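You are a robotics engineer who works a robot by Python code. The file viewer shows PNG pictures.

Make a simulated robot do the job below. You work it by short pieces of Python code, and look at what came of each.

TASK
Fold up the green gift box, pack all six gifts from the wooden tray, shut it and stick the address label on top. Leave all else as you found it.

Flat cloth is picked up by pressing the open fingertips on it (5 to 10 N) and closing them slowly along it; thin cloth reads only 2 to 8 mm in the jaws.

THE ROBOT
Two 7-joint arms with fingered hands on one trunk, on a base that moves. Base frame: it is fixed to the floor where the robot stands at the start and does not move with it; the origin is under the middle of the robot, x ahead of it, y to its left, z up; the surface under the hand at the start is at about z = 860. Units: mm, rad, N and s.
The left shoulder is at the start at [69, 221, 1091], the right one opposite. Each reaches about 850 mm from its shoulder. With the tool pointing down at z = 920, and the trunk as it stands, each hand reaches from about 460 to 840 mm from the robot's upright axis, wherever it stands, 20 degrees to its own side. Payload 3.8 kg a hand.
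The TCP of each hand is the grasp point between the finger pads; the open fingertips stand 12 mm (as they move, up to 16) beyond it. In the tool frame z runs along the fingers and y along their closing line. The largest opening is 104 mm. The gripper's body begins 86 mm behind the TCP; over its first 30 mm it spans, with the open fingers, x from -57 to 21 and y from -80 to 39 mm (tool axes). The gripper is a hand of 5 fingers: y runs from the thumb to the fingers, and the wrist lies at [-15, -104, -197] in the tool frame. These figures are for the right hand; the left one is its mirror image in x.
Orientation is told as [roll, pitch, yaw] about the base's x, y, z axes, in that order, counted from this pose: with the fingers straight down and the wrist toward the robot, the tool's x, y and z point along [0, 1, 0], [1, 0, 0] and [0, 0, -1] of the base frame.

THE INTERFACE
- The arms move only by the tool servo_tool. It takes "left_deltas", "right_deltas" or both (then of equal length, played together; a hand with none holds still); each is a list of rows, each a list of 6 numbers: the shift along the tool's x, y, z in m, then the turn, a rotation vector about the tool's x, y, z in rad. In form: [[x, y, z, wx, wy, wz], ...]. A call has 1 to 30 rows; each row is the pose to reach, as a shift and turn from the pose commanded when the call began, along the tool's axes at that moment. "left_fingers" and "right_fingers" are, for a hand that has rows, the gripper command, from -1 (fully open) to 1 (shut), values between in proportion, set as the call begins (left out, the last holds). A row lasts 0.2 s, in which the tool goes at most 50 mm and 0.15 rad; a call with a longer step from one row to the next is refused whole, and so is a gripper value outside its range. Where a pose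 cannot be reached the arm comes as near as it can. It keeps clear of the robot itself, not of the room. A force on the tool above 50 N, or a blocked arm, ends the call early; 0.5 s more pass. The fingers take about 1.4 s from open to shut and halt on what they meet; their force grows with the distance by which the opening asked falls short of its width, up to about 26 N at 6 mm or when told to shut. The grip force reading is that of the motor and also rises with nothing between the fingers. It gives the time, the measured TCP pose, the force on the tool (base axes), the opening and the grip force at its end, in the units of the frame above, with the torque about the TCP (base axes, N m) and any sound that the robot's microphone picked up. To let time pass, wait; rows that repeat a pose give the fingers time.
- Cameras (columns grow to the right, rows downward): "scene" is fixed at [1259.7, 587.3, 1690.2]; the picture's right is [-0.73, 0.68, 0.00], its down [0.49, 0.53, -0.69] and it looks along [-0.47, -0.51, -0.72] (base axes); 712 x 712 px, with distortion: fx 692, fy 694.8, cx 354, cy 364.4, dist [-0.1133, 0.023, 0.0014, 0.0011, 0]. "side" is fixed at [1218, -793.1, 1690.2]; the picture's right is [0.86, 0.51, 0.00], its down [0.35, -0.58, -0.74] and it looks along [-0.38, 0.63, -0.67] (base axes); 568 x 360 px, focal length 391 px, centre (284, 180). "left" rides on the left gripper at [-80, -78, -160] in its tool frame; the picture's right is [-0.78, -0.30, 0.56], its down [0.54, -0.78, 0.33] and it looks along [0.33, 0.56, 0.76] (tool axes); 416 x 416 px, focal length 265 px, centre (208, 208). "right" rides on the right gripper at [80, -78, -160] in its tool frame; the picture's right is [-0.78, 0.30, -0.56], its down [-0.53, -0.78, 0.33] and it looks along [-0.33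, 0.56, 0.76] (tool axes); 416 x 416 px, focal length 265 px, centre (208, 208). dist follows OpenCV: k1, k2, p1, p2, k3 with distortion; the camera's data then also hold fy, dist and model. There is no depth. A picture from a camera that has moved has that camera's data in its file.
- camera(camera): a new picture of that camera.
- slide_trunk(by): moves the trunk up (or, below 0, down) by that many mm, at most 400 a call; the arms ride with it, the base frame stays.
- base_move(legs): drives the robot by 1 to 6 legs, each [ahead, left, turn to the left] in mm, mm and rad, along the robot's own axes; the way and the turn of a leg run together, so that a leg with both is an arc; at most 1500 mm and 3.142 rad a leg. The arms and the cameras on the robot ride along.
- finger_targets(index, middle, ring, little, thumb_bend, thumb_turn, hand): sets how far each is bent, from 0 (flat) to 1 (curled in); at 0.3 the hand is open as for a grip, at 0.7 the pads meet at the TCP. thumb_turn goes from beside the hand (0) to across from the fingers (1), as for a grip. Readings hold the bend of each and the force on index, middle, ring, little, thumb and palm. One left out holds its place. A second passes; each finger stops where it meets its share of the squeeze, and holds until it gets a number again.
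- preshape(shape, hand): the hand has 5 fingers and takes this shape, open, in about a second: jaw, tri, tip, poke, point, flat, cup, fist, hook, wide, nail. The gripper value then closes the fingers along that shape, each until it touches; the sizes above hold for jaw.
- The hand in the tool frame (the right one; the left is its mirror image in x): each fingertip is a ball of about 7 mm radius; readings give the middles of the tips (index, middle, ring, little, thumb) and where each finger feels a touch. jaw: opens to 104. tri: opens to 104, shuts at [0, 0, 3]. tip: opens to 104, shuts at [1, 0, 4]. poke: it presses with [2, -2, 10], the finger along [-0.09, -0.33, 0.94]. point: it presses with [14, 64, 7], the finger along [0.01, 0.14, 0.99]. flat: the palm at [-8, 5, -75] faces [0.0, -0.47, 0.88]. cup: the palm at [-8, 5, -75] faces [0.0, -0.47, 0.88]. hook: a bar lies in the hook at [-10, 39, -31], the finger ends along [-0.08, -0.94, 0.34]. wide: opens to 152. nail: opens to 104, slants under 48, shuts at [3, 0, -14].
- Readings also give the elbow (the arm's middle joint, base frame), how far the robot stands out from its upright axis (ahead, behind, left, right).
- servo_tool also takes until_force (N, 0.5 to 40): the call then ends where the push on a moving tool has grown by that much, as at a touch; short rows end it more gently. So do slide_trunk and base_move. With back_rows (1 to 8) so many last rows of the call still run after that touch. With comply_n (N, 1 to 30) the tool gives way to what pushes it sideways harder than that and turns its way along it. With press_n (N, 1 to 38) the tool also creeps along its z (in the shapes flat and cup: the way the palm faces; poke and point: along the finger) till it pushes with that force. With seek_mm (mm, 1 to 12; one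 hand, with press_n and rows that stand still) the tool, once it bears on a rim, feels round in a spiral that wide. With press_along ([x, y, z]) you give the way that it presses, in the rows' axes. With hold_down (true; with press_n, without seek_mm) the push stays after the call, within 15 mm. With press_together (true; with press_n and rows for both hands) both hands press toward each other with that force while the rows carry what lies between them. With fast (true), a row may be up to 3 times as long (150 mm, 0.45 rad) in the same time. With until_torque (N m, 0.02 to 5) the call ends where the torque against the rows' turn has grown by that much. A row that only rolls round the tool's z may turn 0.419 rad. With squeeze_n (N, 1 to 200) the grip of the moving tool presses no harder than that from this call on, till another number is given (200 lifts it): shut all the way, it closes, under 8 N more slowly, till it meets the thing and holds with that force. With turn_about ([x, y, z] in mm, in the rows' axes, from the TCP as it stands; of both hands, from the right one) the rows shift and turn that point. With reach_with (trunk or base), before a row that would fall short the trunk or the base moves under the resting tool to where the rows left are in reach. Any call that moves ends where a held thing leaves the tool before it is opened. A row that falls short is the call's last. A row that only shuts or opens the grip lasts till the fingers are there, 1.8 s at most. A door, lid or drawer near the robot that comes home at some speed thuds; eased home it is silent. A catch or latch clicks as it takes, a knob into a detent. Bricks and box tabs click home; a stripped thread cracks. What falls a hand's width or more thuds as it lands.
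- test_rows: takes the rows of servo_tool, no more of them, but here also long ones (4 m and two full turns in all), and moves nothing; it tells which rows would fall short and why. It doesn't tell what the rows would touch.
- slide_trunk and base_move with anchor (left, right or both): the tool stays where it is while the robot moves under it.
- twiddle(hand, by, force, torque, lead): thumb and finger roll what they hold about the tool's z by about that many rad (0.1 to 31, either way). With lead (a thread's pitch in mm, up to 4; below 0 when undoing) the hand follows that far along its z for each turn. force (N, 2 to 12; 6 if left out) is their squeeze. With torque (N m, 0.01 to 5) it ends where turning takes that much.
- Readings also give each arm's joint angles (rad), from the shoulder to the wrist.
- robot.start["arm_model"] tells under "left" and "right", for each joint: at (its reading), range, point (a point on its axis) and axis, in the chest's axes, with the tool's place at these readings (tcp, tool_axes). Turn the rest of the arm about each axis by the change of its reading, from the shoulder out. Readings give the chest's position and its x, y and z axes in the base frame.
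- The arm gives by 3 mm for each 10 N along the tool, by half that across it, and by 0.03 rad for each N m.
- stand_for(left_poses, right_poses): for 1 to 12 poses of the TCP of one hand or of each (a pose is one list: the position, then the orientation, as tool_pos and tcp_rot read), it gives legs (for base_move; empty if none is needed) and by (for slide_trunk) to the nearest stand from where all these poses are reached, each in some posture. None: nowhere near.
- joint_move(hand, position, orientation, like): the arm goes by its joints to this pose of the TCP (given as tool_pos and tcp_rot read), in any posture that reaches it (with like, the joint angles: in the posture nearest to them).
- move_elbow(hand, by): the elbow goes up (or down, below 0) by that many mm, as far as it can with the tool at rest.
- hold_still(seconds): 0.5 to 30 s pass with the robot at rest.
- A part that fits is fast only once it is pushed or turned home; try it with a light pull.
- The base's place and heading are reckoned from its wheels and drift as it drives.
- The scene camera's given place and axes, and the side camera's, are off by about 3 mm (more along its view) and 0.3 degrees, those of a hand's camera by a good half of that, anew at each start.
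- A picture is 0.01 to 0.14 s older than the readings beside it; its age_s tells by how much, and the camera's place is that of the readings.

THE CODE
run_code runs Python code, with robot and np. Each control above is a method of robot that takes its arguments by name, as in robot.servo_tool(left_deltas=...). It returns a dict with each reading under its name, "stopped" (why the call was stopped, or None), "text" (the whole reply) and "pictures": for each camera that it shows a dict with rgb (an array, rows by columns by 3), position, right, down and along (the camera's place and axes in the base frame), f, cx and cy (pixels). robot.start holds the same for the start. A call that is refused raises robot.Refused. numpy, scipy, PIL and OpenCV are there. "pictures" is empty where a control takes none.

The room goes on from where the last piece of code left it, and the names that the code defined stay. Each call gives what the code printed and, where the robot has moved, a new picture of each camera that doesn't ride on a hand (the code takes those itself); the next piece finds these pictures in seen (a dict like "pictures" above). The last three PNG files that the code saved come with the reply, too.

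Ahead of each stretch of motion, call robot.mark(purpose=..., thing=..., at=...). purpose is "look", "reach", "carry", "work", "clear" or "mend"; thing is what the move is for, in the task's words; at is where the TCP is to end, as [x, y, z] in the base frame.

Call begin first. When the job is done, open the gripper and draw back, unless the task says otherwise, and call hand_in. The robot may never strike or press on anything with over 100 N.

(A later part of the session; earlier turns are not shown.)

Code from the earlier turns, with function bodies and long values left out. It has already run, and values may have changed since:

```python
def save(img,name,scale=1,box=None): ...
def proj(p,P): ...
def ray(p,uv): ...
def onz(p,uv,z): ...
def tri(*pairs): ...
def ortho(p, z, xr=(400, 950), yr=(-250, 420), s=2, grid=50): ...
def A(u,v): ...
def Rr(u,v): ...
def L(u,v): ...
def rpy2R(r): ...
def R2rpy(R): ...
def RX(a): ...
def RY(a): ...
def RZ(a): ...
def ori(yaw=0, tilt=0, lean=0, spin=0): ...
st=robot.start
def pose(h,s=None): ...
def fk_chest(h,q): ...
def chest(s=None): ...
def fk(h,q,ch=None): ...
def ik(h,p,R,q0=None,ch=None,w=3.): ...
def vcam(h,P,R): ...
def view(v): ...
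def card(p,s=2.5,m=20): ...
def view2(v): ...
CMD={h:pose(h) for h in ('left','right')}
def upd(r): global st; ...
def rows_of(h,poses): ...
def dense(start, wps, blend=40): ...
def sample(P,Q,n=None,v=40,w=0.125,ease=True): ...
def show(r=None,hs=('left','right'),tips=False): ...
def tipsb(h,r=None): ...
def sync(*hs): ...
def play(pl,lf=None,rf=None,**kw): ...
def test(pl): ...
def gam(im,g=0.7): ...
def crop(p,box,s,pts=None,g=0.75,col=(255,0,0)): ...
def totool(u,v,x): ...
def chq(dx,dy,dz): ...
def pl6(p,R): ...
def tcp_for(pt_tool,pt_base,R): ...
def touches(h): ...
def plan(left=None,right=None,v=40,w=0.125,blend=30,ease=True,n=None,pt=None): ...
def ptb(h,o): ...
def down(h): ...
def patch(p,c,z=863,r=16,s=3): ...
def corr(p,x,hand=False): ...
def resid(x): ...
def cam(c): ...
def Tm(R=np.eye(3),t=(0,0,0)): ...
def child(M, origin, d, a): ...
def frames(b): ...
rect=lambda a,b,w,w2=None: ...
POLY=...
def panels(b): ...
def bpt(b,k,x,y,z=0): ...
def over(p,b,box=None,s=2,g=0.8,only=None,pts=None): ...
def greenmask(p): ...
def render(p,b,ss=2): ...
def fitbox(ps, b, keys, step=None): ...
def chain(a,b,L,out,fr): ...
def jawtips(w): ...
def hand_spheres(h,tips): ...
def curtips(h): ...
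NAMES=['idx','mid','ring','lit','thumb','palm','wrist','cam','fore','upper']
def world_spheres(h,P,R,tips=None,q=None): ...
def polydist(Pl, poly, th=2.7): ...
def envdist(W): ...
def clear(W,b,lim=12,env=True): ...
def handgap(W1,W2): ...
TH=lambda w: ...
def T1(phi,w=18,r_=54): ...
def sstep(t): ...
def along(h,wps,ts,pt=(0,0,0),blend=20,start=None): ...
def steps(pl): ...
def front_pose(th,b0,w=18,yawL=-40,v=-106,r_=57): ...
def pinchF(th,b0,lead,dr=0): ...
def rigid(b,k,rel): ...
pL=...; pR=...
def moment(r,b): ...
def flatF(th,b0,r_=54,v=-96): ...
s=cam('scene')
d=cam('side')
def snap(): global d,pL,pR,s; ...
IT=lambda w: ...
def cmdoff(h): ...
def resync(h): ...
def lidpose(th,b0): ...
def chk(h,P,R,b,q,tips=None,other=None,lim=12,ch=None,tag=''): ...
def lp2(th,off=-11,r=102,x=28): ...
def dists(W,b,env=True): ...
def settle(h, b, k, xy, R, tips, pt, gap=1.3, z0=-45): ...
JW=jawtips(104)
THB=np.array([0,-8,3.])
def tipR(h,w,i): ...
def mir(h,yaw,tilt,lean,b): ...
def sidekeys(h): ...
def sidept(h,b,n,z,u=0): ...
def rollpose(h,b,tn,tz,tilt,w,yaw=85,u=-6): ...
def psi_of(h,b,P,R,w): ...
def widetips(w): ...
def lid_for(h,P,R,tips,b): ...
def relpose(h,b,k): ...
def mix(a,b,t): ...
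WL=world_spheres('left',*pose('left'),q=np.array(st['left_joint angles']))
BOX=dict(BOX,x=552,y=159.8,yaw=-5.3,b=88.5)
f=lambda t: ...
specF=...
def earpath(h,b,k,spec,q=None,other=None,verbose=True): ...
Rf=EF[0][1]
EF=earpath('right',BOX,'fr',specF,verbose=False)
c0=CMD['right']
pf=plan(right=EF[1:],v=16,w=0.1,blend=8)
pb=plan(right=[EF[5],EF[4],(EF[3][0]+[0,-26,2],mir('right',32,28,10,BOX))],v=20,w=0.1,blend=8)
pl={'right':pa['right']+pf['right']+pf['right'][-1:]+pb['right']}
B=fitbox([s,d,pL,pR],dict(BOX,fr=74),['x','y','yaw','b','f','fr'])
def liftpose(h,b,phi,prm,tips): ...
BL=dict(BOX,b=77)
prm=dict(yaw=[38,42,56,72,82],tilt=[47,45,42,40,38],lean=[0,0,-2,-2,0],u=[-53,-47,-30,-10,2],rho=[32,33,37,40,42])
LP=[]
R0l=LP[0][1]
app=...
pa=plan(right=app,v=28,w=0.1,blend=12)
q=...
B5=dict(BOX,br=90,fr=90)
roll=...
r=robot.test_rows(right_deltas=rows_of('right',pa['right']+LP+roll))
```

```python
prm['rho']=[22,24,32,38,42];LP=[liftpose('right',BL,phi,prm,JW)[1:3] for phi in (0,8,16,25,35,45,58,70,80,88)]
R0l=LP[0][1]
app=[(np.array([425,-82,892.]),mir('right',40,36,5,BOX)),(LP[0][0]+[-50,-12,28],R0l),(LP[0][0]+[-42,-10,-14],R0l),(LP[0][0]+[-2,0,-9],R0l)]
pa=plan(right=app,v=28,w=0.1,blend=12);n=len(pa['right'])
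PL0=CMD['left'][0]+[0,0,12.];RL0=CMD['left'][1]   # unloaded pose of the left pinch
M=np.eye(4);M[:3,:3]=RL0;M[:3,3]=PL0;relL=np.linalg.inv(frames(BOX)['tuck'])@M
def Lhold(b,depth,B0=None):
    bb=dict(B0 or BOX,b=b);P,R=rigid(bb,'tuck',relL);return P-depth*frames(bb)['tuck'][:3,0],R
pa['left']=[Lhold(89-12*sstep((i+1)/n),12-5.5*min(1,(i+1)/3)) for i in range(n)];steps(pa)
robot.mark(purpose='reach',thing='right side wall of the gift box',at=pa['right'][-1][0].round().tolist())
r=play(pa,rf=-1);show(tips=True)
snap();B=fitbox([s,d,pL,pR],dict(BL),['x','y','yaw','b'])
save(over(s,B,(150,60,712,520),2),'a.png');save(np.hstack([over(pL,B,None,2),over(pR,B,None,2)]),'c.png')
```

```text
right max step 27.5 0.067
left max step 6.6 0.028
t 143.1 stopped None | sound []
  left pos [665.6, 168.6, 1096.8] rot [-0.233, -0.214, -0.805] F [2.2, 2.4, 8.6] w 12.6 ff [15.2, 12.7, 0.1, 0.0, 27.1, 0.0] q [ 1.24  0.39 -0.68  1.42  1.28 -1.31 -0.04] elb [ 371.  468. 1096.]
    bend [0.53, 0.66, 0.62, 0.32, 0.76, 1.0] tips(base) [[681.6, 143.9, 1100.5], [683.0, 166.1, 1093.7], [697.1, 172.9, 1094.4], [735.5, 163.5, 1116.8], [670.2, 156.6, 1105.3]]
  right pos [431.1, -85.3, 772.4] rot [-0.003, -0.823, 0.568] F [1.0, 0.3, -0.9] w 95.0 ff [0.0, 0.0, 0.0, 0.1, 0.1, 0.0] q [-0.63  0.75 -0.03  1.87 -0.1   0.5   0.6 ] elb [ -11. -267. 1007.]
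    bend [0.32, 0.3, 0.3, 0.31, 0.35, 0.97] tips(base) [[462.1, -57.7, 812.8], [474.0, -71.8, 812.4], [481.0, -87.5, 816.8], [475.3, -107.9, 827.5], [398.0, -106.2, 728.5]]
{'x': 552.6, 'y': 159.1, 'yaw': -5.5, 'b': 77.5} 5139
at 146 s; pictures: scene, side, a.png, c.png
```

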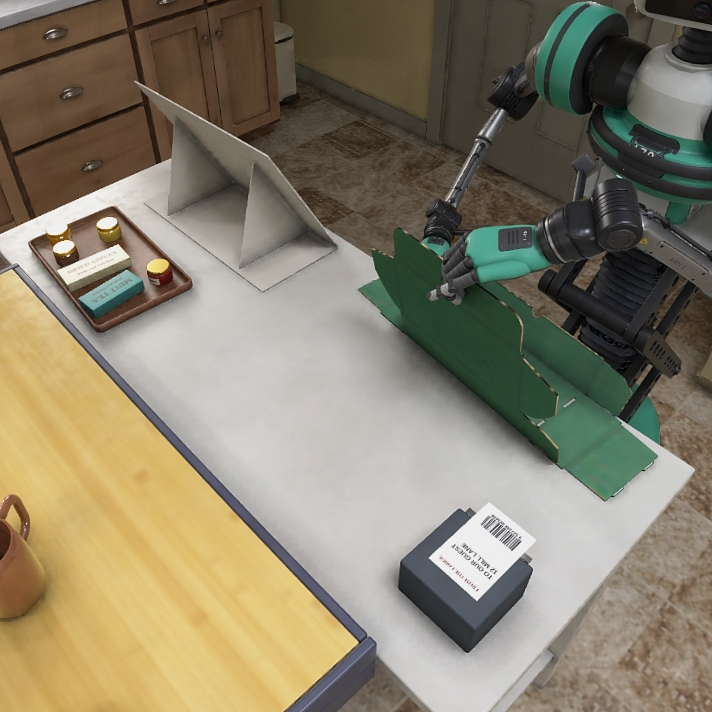

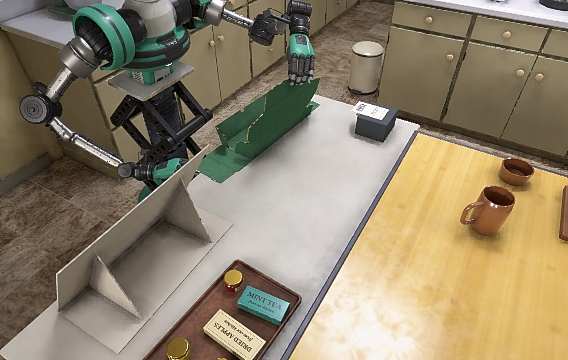

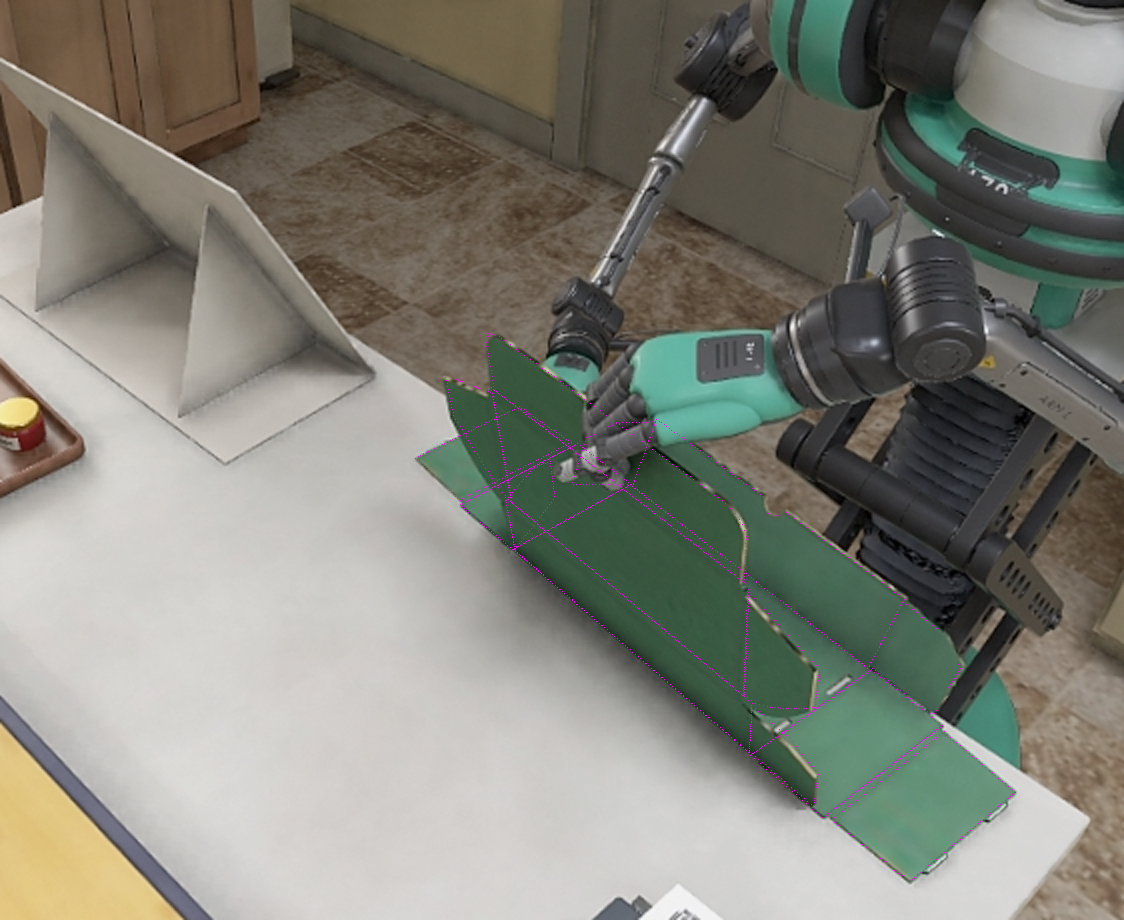

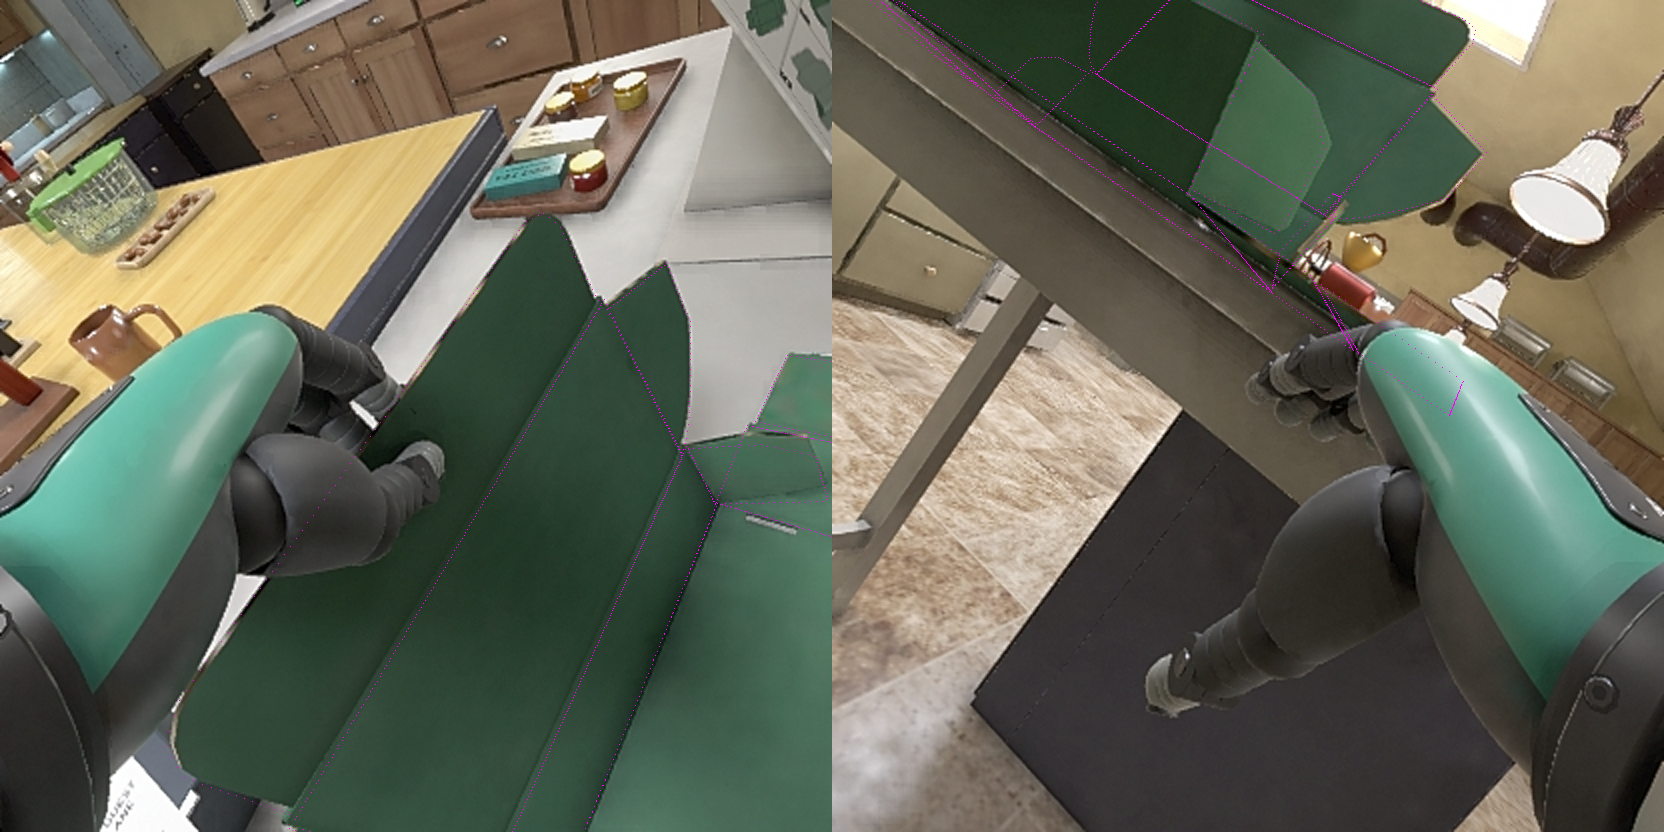

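```python
BOX.update(b=77.5)
pf=plan(right=LP[:7],v=20,w=0.09,blend=10);steps(pf);print(len(pf['right']))
robot.mark(purpose='work',thing='right side wall of the gift box',at=LP[-1][0].round().tolist())
r=play(pf);show(tips=True);touches('right')
snap();B=fitbox([s,d,pL,pR],dict(BOX,orr=58),['x','y','yaw','orr','ir'])
save(over(s,B,(250,130,600,430),3),'a.png');save(over(d,B,(150,20,480,300),3),'b.png');save(np.hstack([over(pL,B,None,2),over(pR,B,None,2)]),'c.png')
```

```text
right max step 18.9 0.077
10
t 149.1 stopped None | sound []
  left pos [666.1, 168.7, 1096.5] rot [-0.231, -0.214, -0.807] F [2.6, 2.0, 8.9] w 12.5 ff [13.9, 14.6, 0.0, 0.0, 27.5, 0.1] q [ 1.24  0.39 -0.68  1.42  1.28 -1.31 -0.04] elb [ 371.  468. 1096.]
    bend [0.53, 0.65, 0.62, 0.32, 0.76, 1.0] tips(base) [[682.0, 144.0, 1100.2], [683.3, 164.3, 1093.0], [697.6, 173.0, 1094.2], [736.0, 163.4, 1116.6], [670.7, 156.7, 1105.0]]
  right pos [479.1, -86.8, 915.0] rot [-0.045, -0.714, 1.051] F [-0.9, -0.6, -0.7] w 95.0 ff [0.3, 0.8, 0.1, 0.0, 0.1, 0.0] q [-0.78  1.46  0.33  1.98  0.01  0.62  1.01] elb [ 108. -361. 1155.]
    bend [0.32, 0.3, 0.3, 0.31, 0.35, 0.97] tips(base) [[496.7, -44.4, 949.8], [513.0, -51.4, 951.0], [526.2, -62.2, 955.6], [530.4, -81.8, 968.4], [457.3, -124.6, 875.6]]
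touch raw [[8.8, 63.9, 7.5], [-8.3, 72.7, -10.8], None, None, None]
  finger 0 base [498.3 -36.2 950.9] from tip (tool) [2.8 6.7 4.2] d 8.4
  finger 1 base [509.5 -49.3 971. ] from tip (tool) [  3.4  13.2 -15.3] d 20.5
{'x': 551.9, 'y': 156.1, 'yaw': -4.6, 'orr': 52.6, 'ir': 0.6} 8193
at 152 s; pictures: scene, side, a.png, b.png, c.png
```

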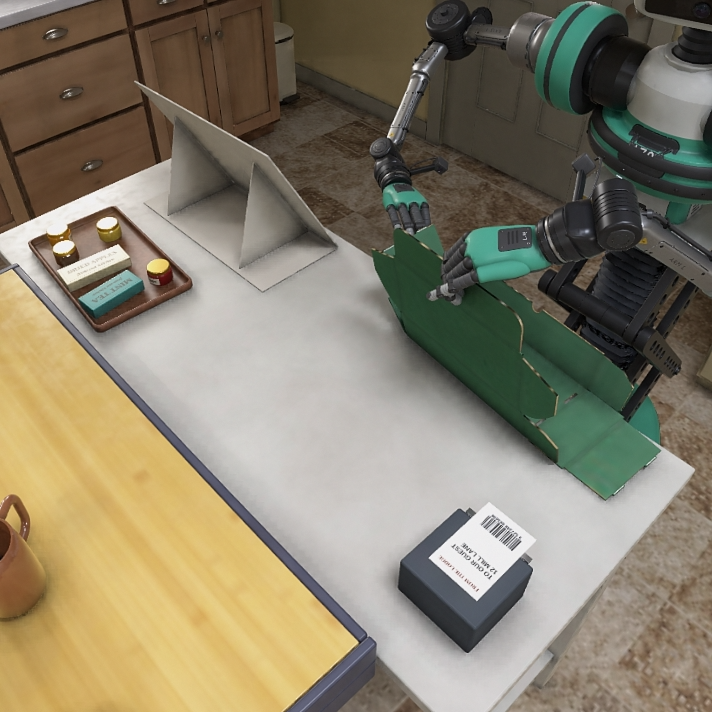

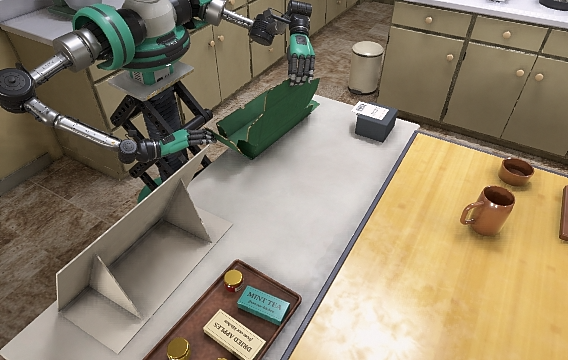

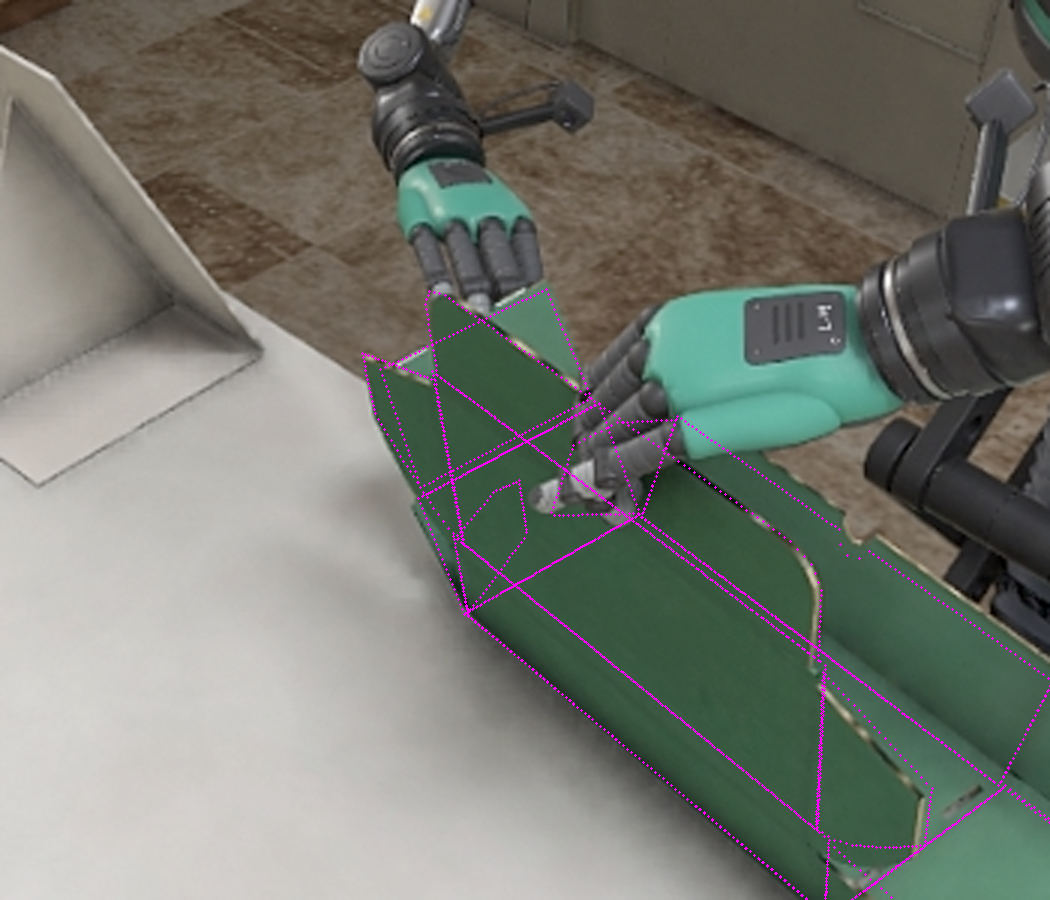

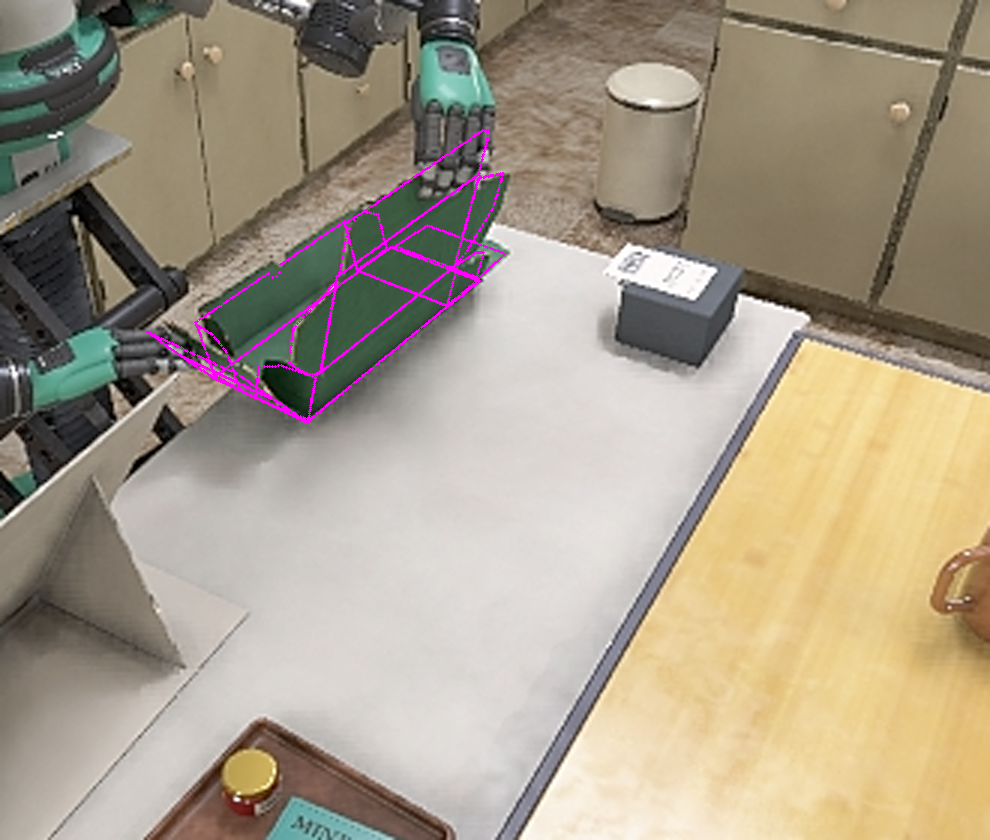

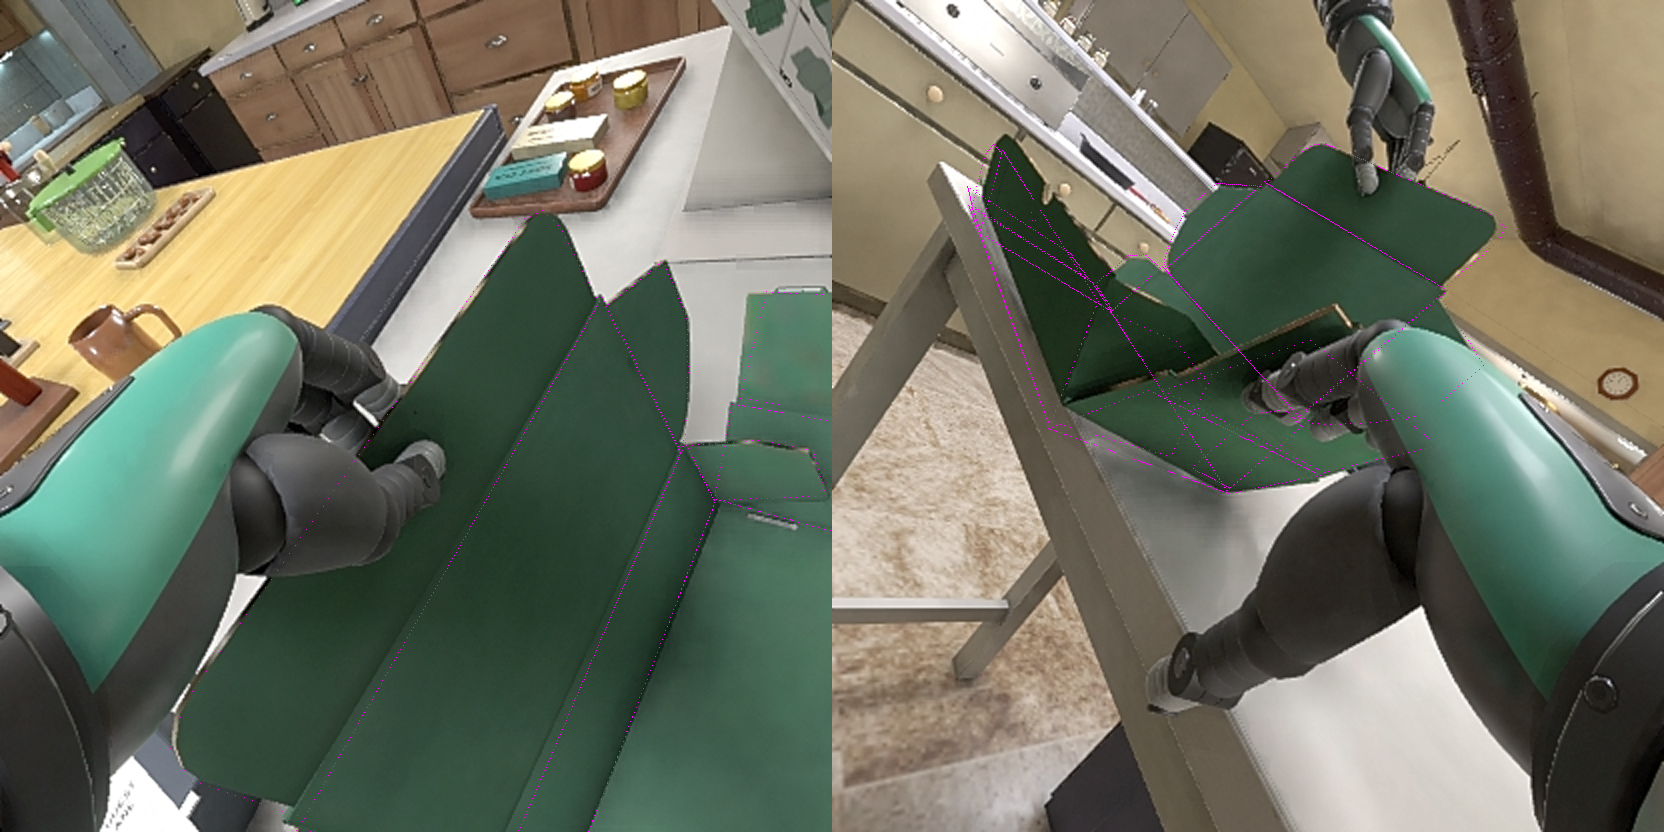

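```python
prm['rho']=[22,24,34,34,32];prm['u']=[-53,-47,-30,-12,-4]
LP2=[liftpose('right',dict(BOX,br=90,fr=90),phi,prm,jawtips(98))[1:3] for phi in (70,80,89)]
q=np.array(st['right_joint angles'])
for (P,R),phi in zip(LP2,(70,80,89)):q=chk('right',P,R,dict(BOX,orr=phi,br=90,fr=90),q,jawtips(98),lim=14)
pf=plan(right=LP2,v=13,w=0.07,blend=10);n=len(pf['right'])
pf['left']=[Lhold(77+6*sstep((i+1)/n),6.5+3*(i+1)/n) for i in range(n)];steps(pf);print(n)
r=play(pf);show(tips=True);touches('right')
snap();B=fitbox([s,d,pL,pR],dict(BOX,orr=88,b=83,br=90,fr=90),['x','y','yaw','orr','pitch','b'])
save(over(s,B,(250,130,600,430),3),'a.png');save(over(d,B,(150,20,480,300),3),'b.png');save(np.hstack([over(pL,B,None,2),over(pR,B,None,2)]),'c.png')
```

```text
[495. -68. 929.] ik 0.0 0.0 m 0.21 [-0.91  1.71  0.43  1.9   0.21  0.72  0.91]  | idx-ir:1 mid-ir:1 ring-ir:9
 [503. -52. 937.] ik 0.0 0.0 m 0.17 [-0.95  1.84  0.47  1.85  0.26  0.78  0.93]  | idx-ir:1 mid-ir:3 ring-ir:9
 [511. -36. 941.] ik 0.0 0.0 m 0.12 [-1.    1.95  0.51  1.79  0.29  0.83  0.95]  | idx-ir:1 mid-ir:3 ring-ir:8
right max step 12.6 0.058
left max step 5.2 0.022
7
t 155.7 stopped None | sound []
  left pos [640.2, 170.4, 1100.2] rot [-0.164, -0.292, -0.822] F [1.0, 0.4, 13.9] w 12.5 ff [14.2, 14.9, 0.0, 0.0, 28.1, 0.0] q [ 1.14  0.48 -0.65  1.64  1.23 -1.25  0.01] elb [ 350.  491. 1077.]
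    bend [0.53, 0.65, 0.62, 0.32, 0.76, 1.0] tips(base) [[657.1, 144.8, 1105.5], [657.7, 166.0, 1098.5], [671.8, 174.7, 1101.0], [707.7, 165.6, 1127.3], [645.0, 157.3, 1108.9]]
  right pos [510.3, -35.9, 942.2] rot [-0.002, -0.663, 1.322] F [1.0, -1.2, 0.8] w 97.3 ff [0.8, 0.0, 0.0, 0.0, 0.0, 0.0] q [-0.92  2.    0.4   1.79  0.38  0.85  0.89] elb [ 232. -329. 1238.]
    bend [0.29, 0.3, 0.3, 0.31, 0.35, 0.97] tips(base) [[516.2, 12.2, 976.4], [533.3, 9.2, 975.2], [549.8, 3.1, 979.5], [560.1, -13.9, 992.6], [498.9, -80.1, 905.1]]
touch raw [[10.0, 67.1, 5.9], None, None, None, None]
  finger 0 base [514.5  21.3 978.8] from tip (tool) [3.9 8.2 3.3] d 9.7
{'x': 551.8, 'y': 158.3, 'yaw': -5.2, 'orr': 91.8, 'pitch': -0.3, 'b': 83.2} 7086
at 159 s; pictures: scene, side, a.png, b.png, c.png
```

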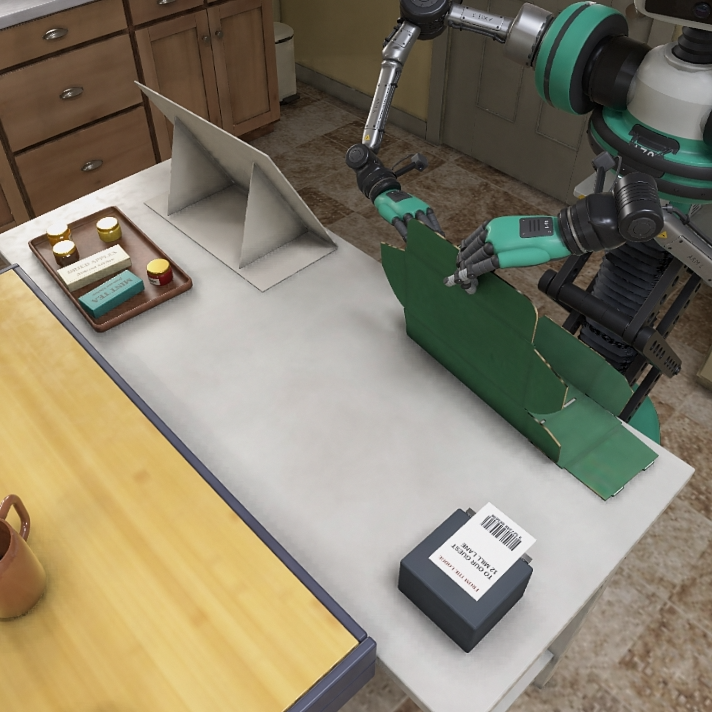

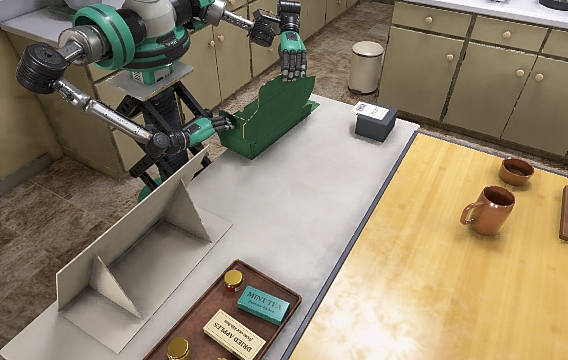

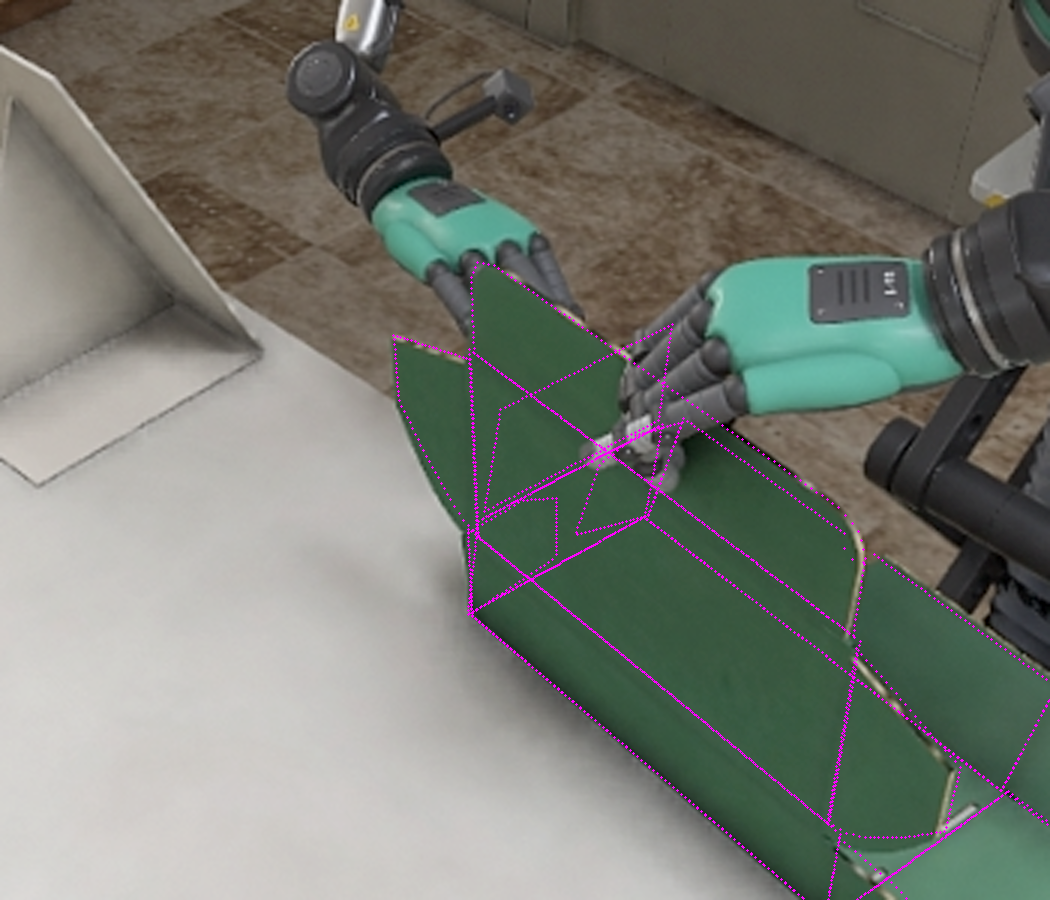

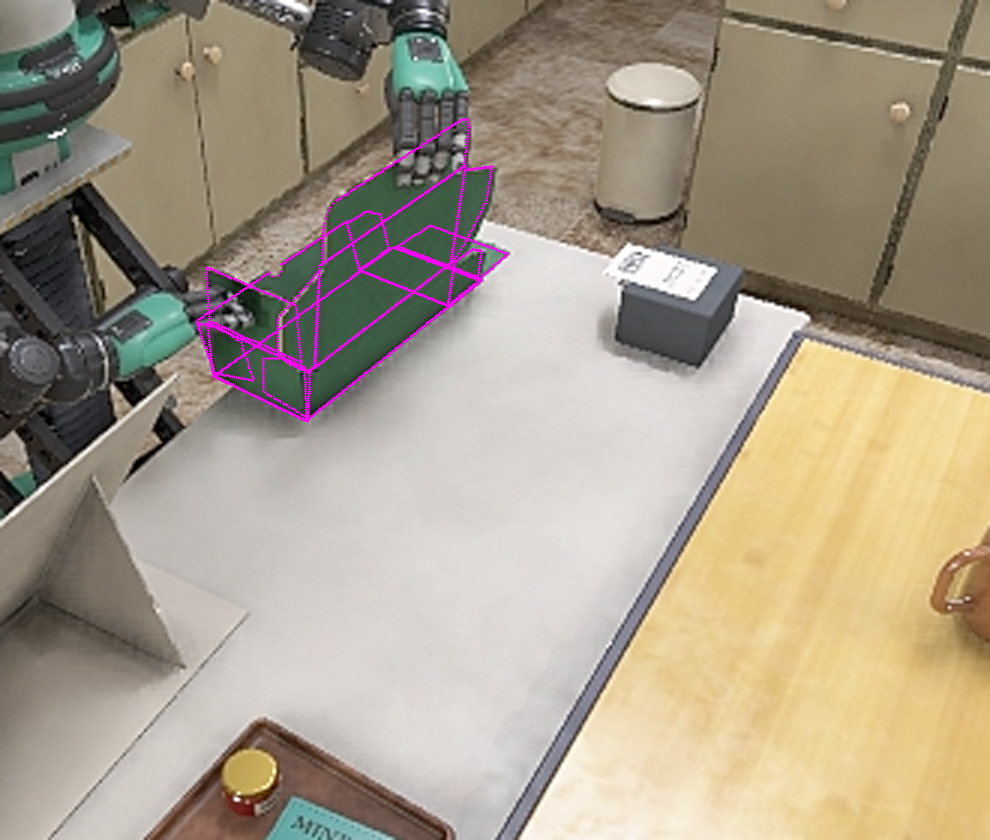

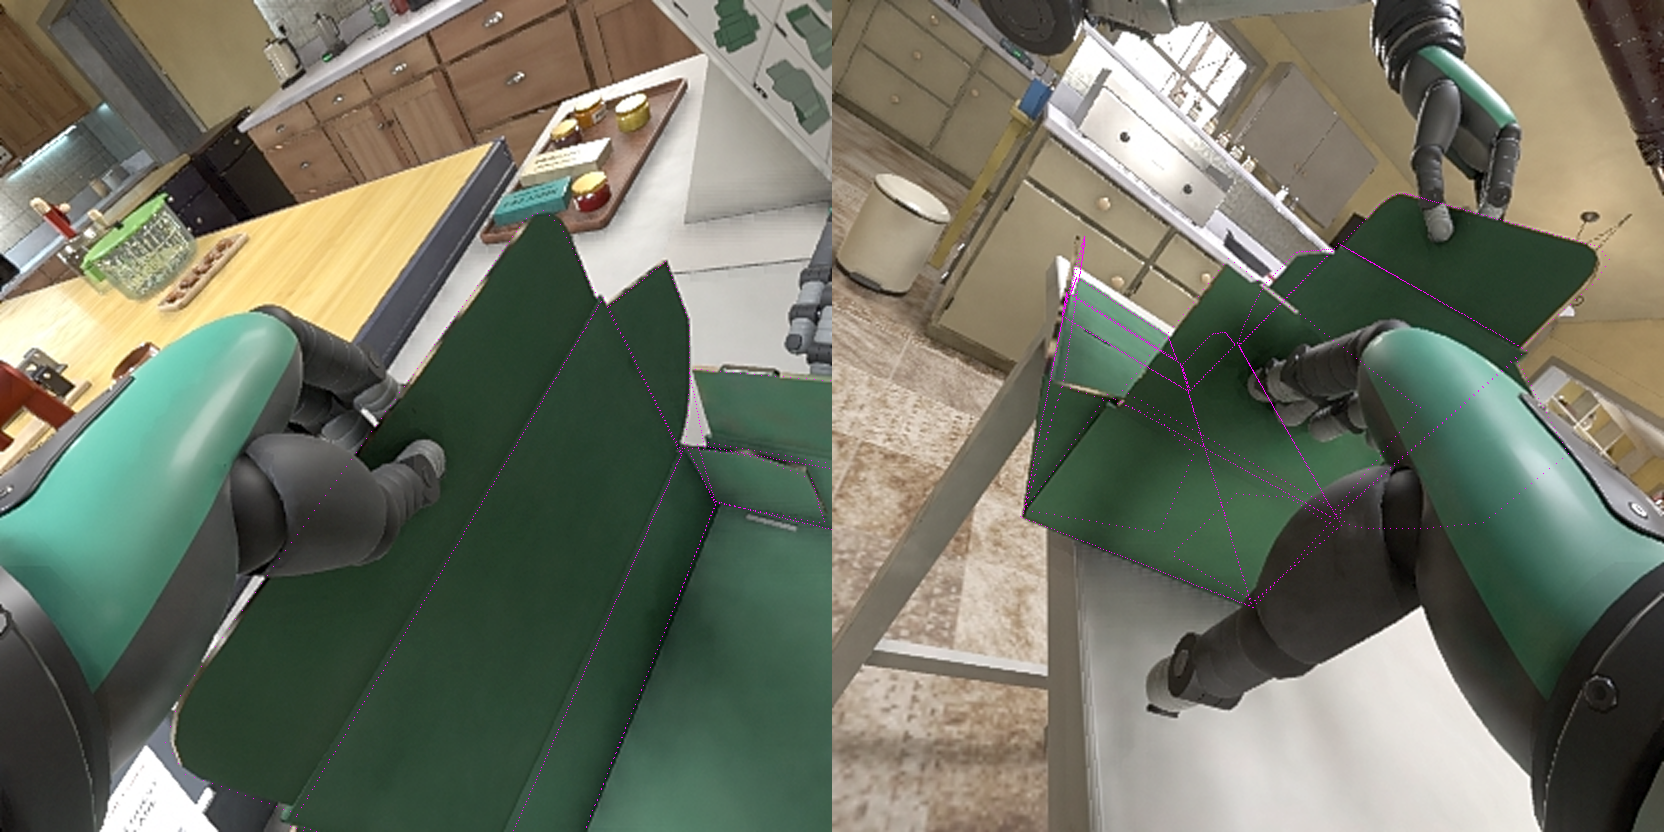

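```python
BOX.update(orr=90,br=90,fr=90,b=83.2,x=552,y=158.8,yaw=-5.4)
robot.mark(purpose='work',thing='right inner wall of the gift box',at=sidept('right',BOX,0,45).round().tolist())
r=upd(robot.finger_targets(hand='right',thumb_bend=0.72));show(hs=('right',),tips=True);print(curtips('right').round(1))
r=upd(robot.test_rows(right_deltas=[[0]*6]));print(r['text'])
```

```text
t 160.1 stopped None | sound []
  right pos [510.2, -35.6, 942.3] rot [-0.002, -0.663, 1.322] F [-0.3, -1.5, -0.9] w 53.4 ff [0.8, 0.0, 0.0, 0.0, 0.0, 0.1] q [-0.92  2.    0.4   1.8   0.38  0.84  0.89] elb [ 232. -329. 1238.]
    bend [0.28, 0.3, 0.3, 0.31, 0.7, 0.98] tips(base) [[516.8, 13.1, 978.1], [533.2, 9.5, 975.3], [549.7, 3.4, 979.6], [560.0, -13.6, 992.7], [503.4, -37.6, 935.3]]
[[  5.6  60.5   1.8]
 [-11.2  59.2   4.4]
 [-28.7  60.4  -0.1]
 [-42.9  57.5 -18.9]
 [  6.1  -7.2   3.3]]
every row is in reach
right fingertips at the last pose, as now bent (base frame): [[517.0, 14.0, 978.0], [533.0, 9.0, 976.0], [549.0, 3.0, 979.0], [560.0, -14.0, 992.0], [504.0, -38.0, 936.0]]
at 160 s; pictures: scene, side
```

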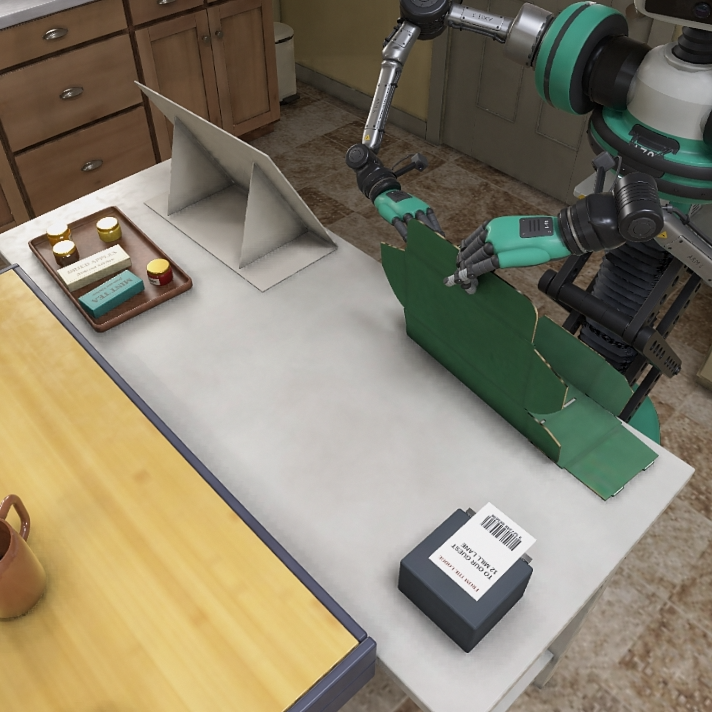

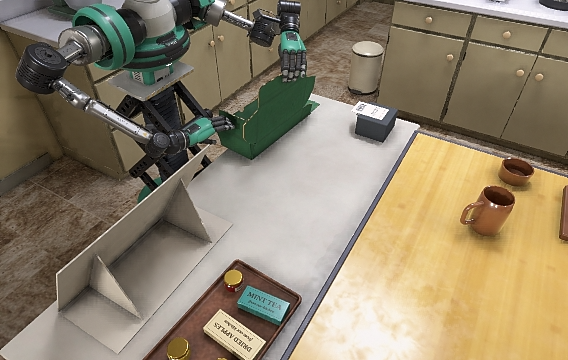

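```python
TR=curtips('right').copy();TR[4]=[6,-5.5,3]
def rollpose(h,b,tn,tz,tilt,tips,yaw=86,u=-14):
    R=mir(h,yaw,tilt,0,b);return tcp_for(tips[4]*[1 if h=='right' else -1,1,1],sidept(h,b,tn,tz,u),R),R
def psi_of(h,b,P,R,tips):
    ko,ks,ki,po,pi_=sidekeys(h);W=world_spheres(h,P,R,tips)
    for psi in range(186,-1,-2):
        bb=dict(b,**{ko:90,ks:psi/2,ki:psi/2});Pl=(np.c_[W[:,:3],np.ones(len(W))]@np.linalg.inv(frames(bb)[pi_]).T)[:,:3];dd=polydist(Pl,POLY[pi_])-W[:,3];dd[W[:,4]==4]=99
        if dd.min()>1.3 and (Pl[W[:,4]==1][-1,2]<0) and psi<186 and last<=1.3: break
        last=dd.min()
    for psi in range(0,187,2):
        bb=dict(b,**{ko:90,ks:psi/2,ki:psi/2});Pl=(np.c_[W[:,:3],np.ones(len(W))]@np.linalg.inv(frames(bb)[pi_]).T)[:,:3];dd=polydist(Pl,POLY[pi_])-W[:,3];dd[W[:,4]==4]=99
        if dd.min()>1.3 and Pl[W[:,4]==1][-1,2]<0:break
    i=dd.argmin();return bb,psi,NAMES[int(W[i,4])],Pl[i].round(0)
print(np.linalg.inv(frames(BOX)['base'])@np.r_[tipsb('right')[4],1])
B5=dict(BOX,b=89);RP=[];q=np.array(st['right_joint angles'])
for tn,tz,tl,yw,u in ((-52,76,38,83,-18),(-38,76,38,85,-16),(-21,67,37,86,-14),(-11.5,54,30,87,-14),(-10.5,45,18,87,-14),(-10.5,40,6,87,-14)):
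    P,R=rollpose('right',B5,tn,tz,tl,TR,yw,u);RP.append((P,R));bb,psi,nm,c=psi_of('right',B5,P,R,TR)
    q=chk('right',P,R,bb,q,TR,WL,tag=f'psi {psi} {nm}{c[:2]}',lim=15)
pf=plan(right=RP,v=12,w=0.07,blend=8);steps(pf);test(pf)
```

```text
[ -29.9  -200.13   72.26    1.  ]
psi 14 idx[ 39. -11.] [522. -29. 945.] ik 0.0 0.0 m 0.15 [-0.97  2.07  0.45  1.74  0.41  0.88  0.89] gap 180 | idx-ir:2 mid-ir:3 ring-ir:8
psi 32 mid[38.  6.] [526. -15. 945.] ik 0.0 0.0 m 0.12 [-1.    2.12  0.48  1.72  0.43  0.89  0.89] gap 168 | mid-ir:2 idx-ir:3 ring-ir:7
psi 60 mid[38.  7.] [529.   2. 936.] ik 0.0 0.0 m 0.07 [-1.05  2.17  0.52  1.7   0.45  0.87  0.87] gap 162 | mid-ir:2 idx-ir:4 ring-ir:7 thumb-or:11 thumb-sr:13 thumb-fr:15
psi 92 mid[40.  6.] [530.  12. 922.] ik 0.0 0.0 m 0.11 [-1.01  2.26  0.48  1.72  0.42  0.78  0.92] gap 160 | mid-ir:2 thumb-or:2 idx-ir:5 thumb-fr:5 ring-ir:6 thumb-sr:14
psi 118 mid[46.  6.] [531.  14. 913.] ik 0.0 0.0 m 0.14 [-0.89  2.4   0.38  1.77  0.36  0.65  1.05] gap 164 | thumb-or:1 mid-ir:3 thumb-fr:3 idx-ir:6 ring-ir:6
psi 132 mid[55.  7.] [531.  15. 907.] ik 0.0 0.0 m 0.0 [-0.82  2.54  0.36  1.8   0.2   0.55  1.3 ] gap 164 | thumb-or:1 mid-ir:2 thumb-fr:3 idx-ir:5 ring-ir:5
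right max step 11.2 0.066
14 rows: every row is in reach
right fingertips at the last pose, as now bent (base frame): [[533.0, 77.0, 912.0], [550.0, 72.0, 910.0], [567.0, 70.0, 914.0], [581.0, 63.0, 933.0], [523.0, 10.0, 904.0]]
at 160 s; pictures: scene, side
```

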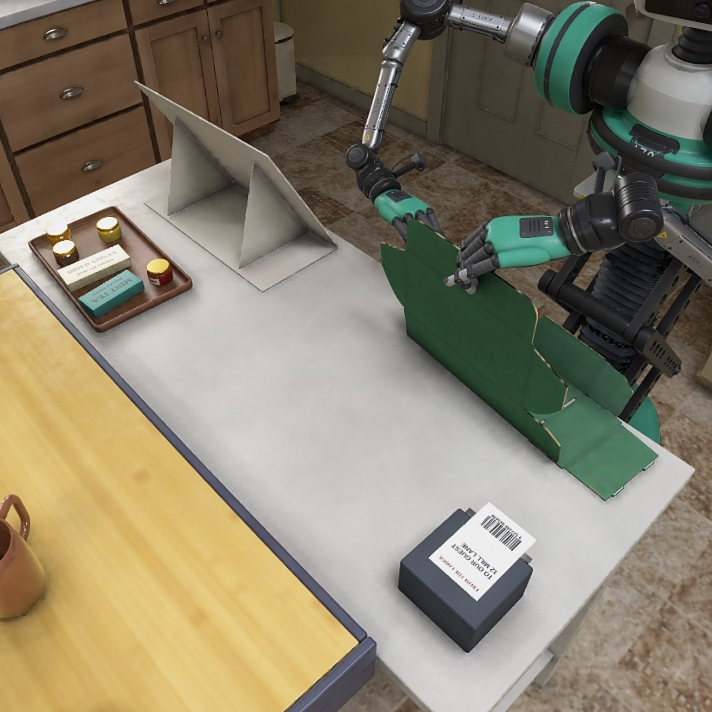

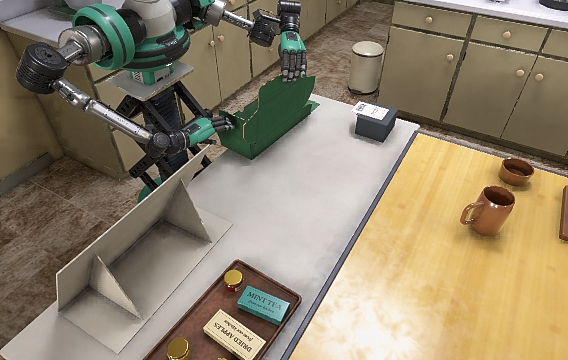

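```python
pf=plan(right=RP[:4],v=12,w=0.07,blend=8);n=len(pf['right'])
pf['left']=[Lhold(83+5.5*sstep(min(1,(i+1)/4)),9.5+2.5*min(1,(i+1)/3)) for i in range(n)];steps(pf);print(n)
r=play(pf);show(tips=True);touches('right');print(curtips('right').round(1))
snap();B=fitbox([s,d,pL,pR],dict(BOX,b=88.5,sr=45,ir=45),['x','y','yaw','orr','ir','b','f'])
save(over(d,B,(170,70,330,190),6),'b.png');save(np.hstack([over(pL,B,None,2),over(pR,B,None,2)]),'c.png')
```

```text
right max step 10.6 0.057
left max step 7.6 0.033
8
t 162.2 stopped None | sound []
  left pos [616.8, 173.0, 1100.8] rot [-0.089, -0.373, -0.843] F [1.4, 2.9, 14.4] w 12.5 ff [14.0, 16.1, 0.1, 0.0, 28.2, 0.1] q [ 1.04  0.55 -0.63  1.81  1.17 -1.17  0.04] elb [ 331.  511. 1061.]
    bend [0.53, 0.65, 0.62, 0.32, 0.76, 1.0] tips(base) [[632.0, 148.1, 1108.5], [634.4, 168.7, 1101.0], [648.1, 177.5, 1104.9], [681.0, 168.8, 1135.0], [620.7, 160.0, 1110.1]]
  right pos [530.6, 11.5, 925.6] rot [-0.004, -0.535, 1.426] F [0.4, -3.1, 3.3] w 51.0 ff [0.1, 4.8, 0.0, 0.0, 0.1, 0.0] q [-1.02  2.26  0.48  1.71  0.44  0.79  0.91] elb [ 296. -284. 1258.]
    bend [0.28, 0.3, 0.3, 0.31, 0.74, 0.98] tips(base) [[532.7, 64.7, 954.9], [549.7, 62.3, 954.0], [566.5, 58.7, 956.6], [578.7, 44.6, 971.3], [523.7, 9.5, 921.0]]
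touch raw [None, [-8.9, 62.7, 11.4], None, None, None]
  finger 1 base [548.1  69.3 947.8] from tip (tool) [2.7 2.6 8.8] d 9.6
[[  5.6  60.5   1.8]
 [-11.6  60.1   2.6]
 [-28.7  60.4  -0.1]
 [-42.9  57.5 -18.9]
 [  6.5  -4.9   2.4]]
{'x': 552.8, 'y': 157.2, 'yaw': -5.3, 'orr': 98.9, 'ir': 48.1, 'b': 88.7, 'f': 68.1} 8614
at 162 s; pictures: scene, side, b.png, c.png
```

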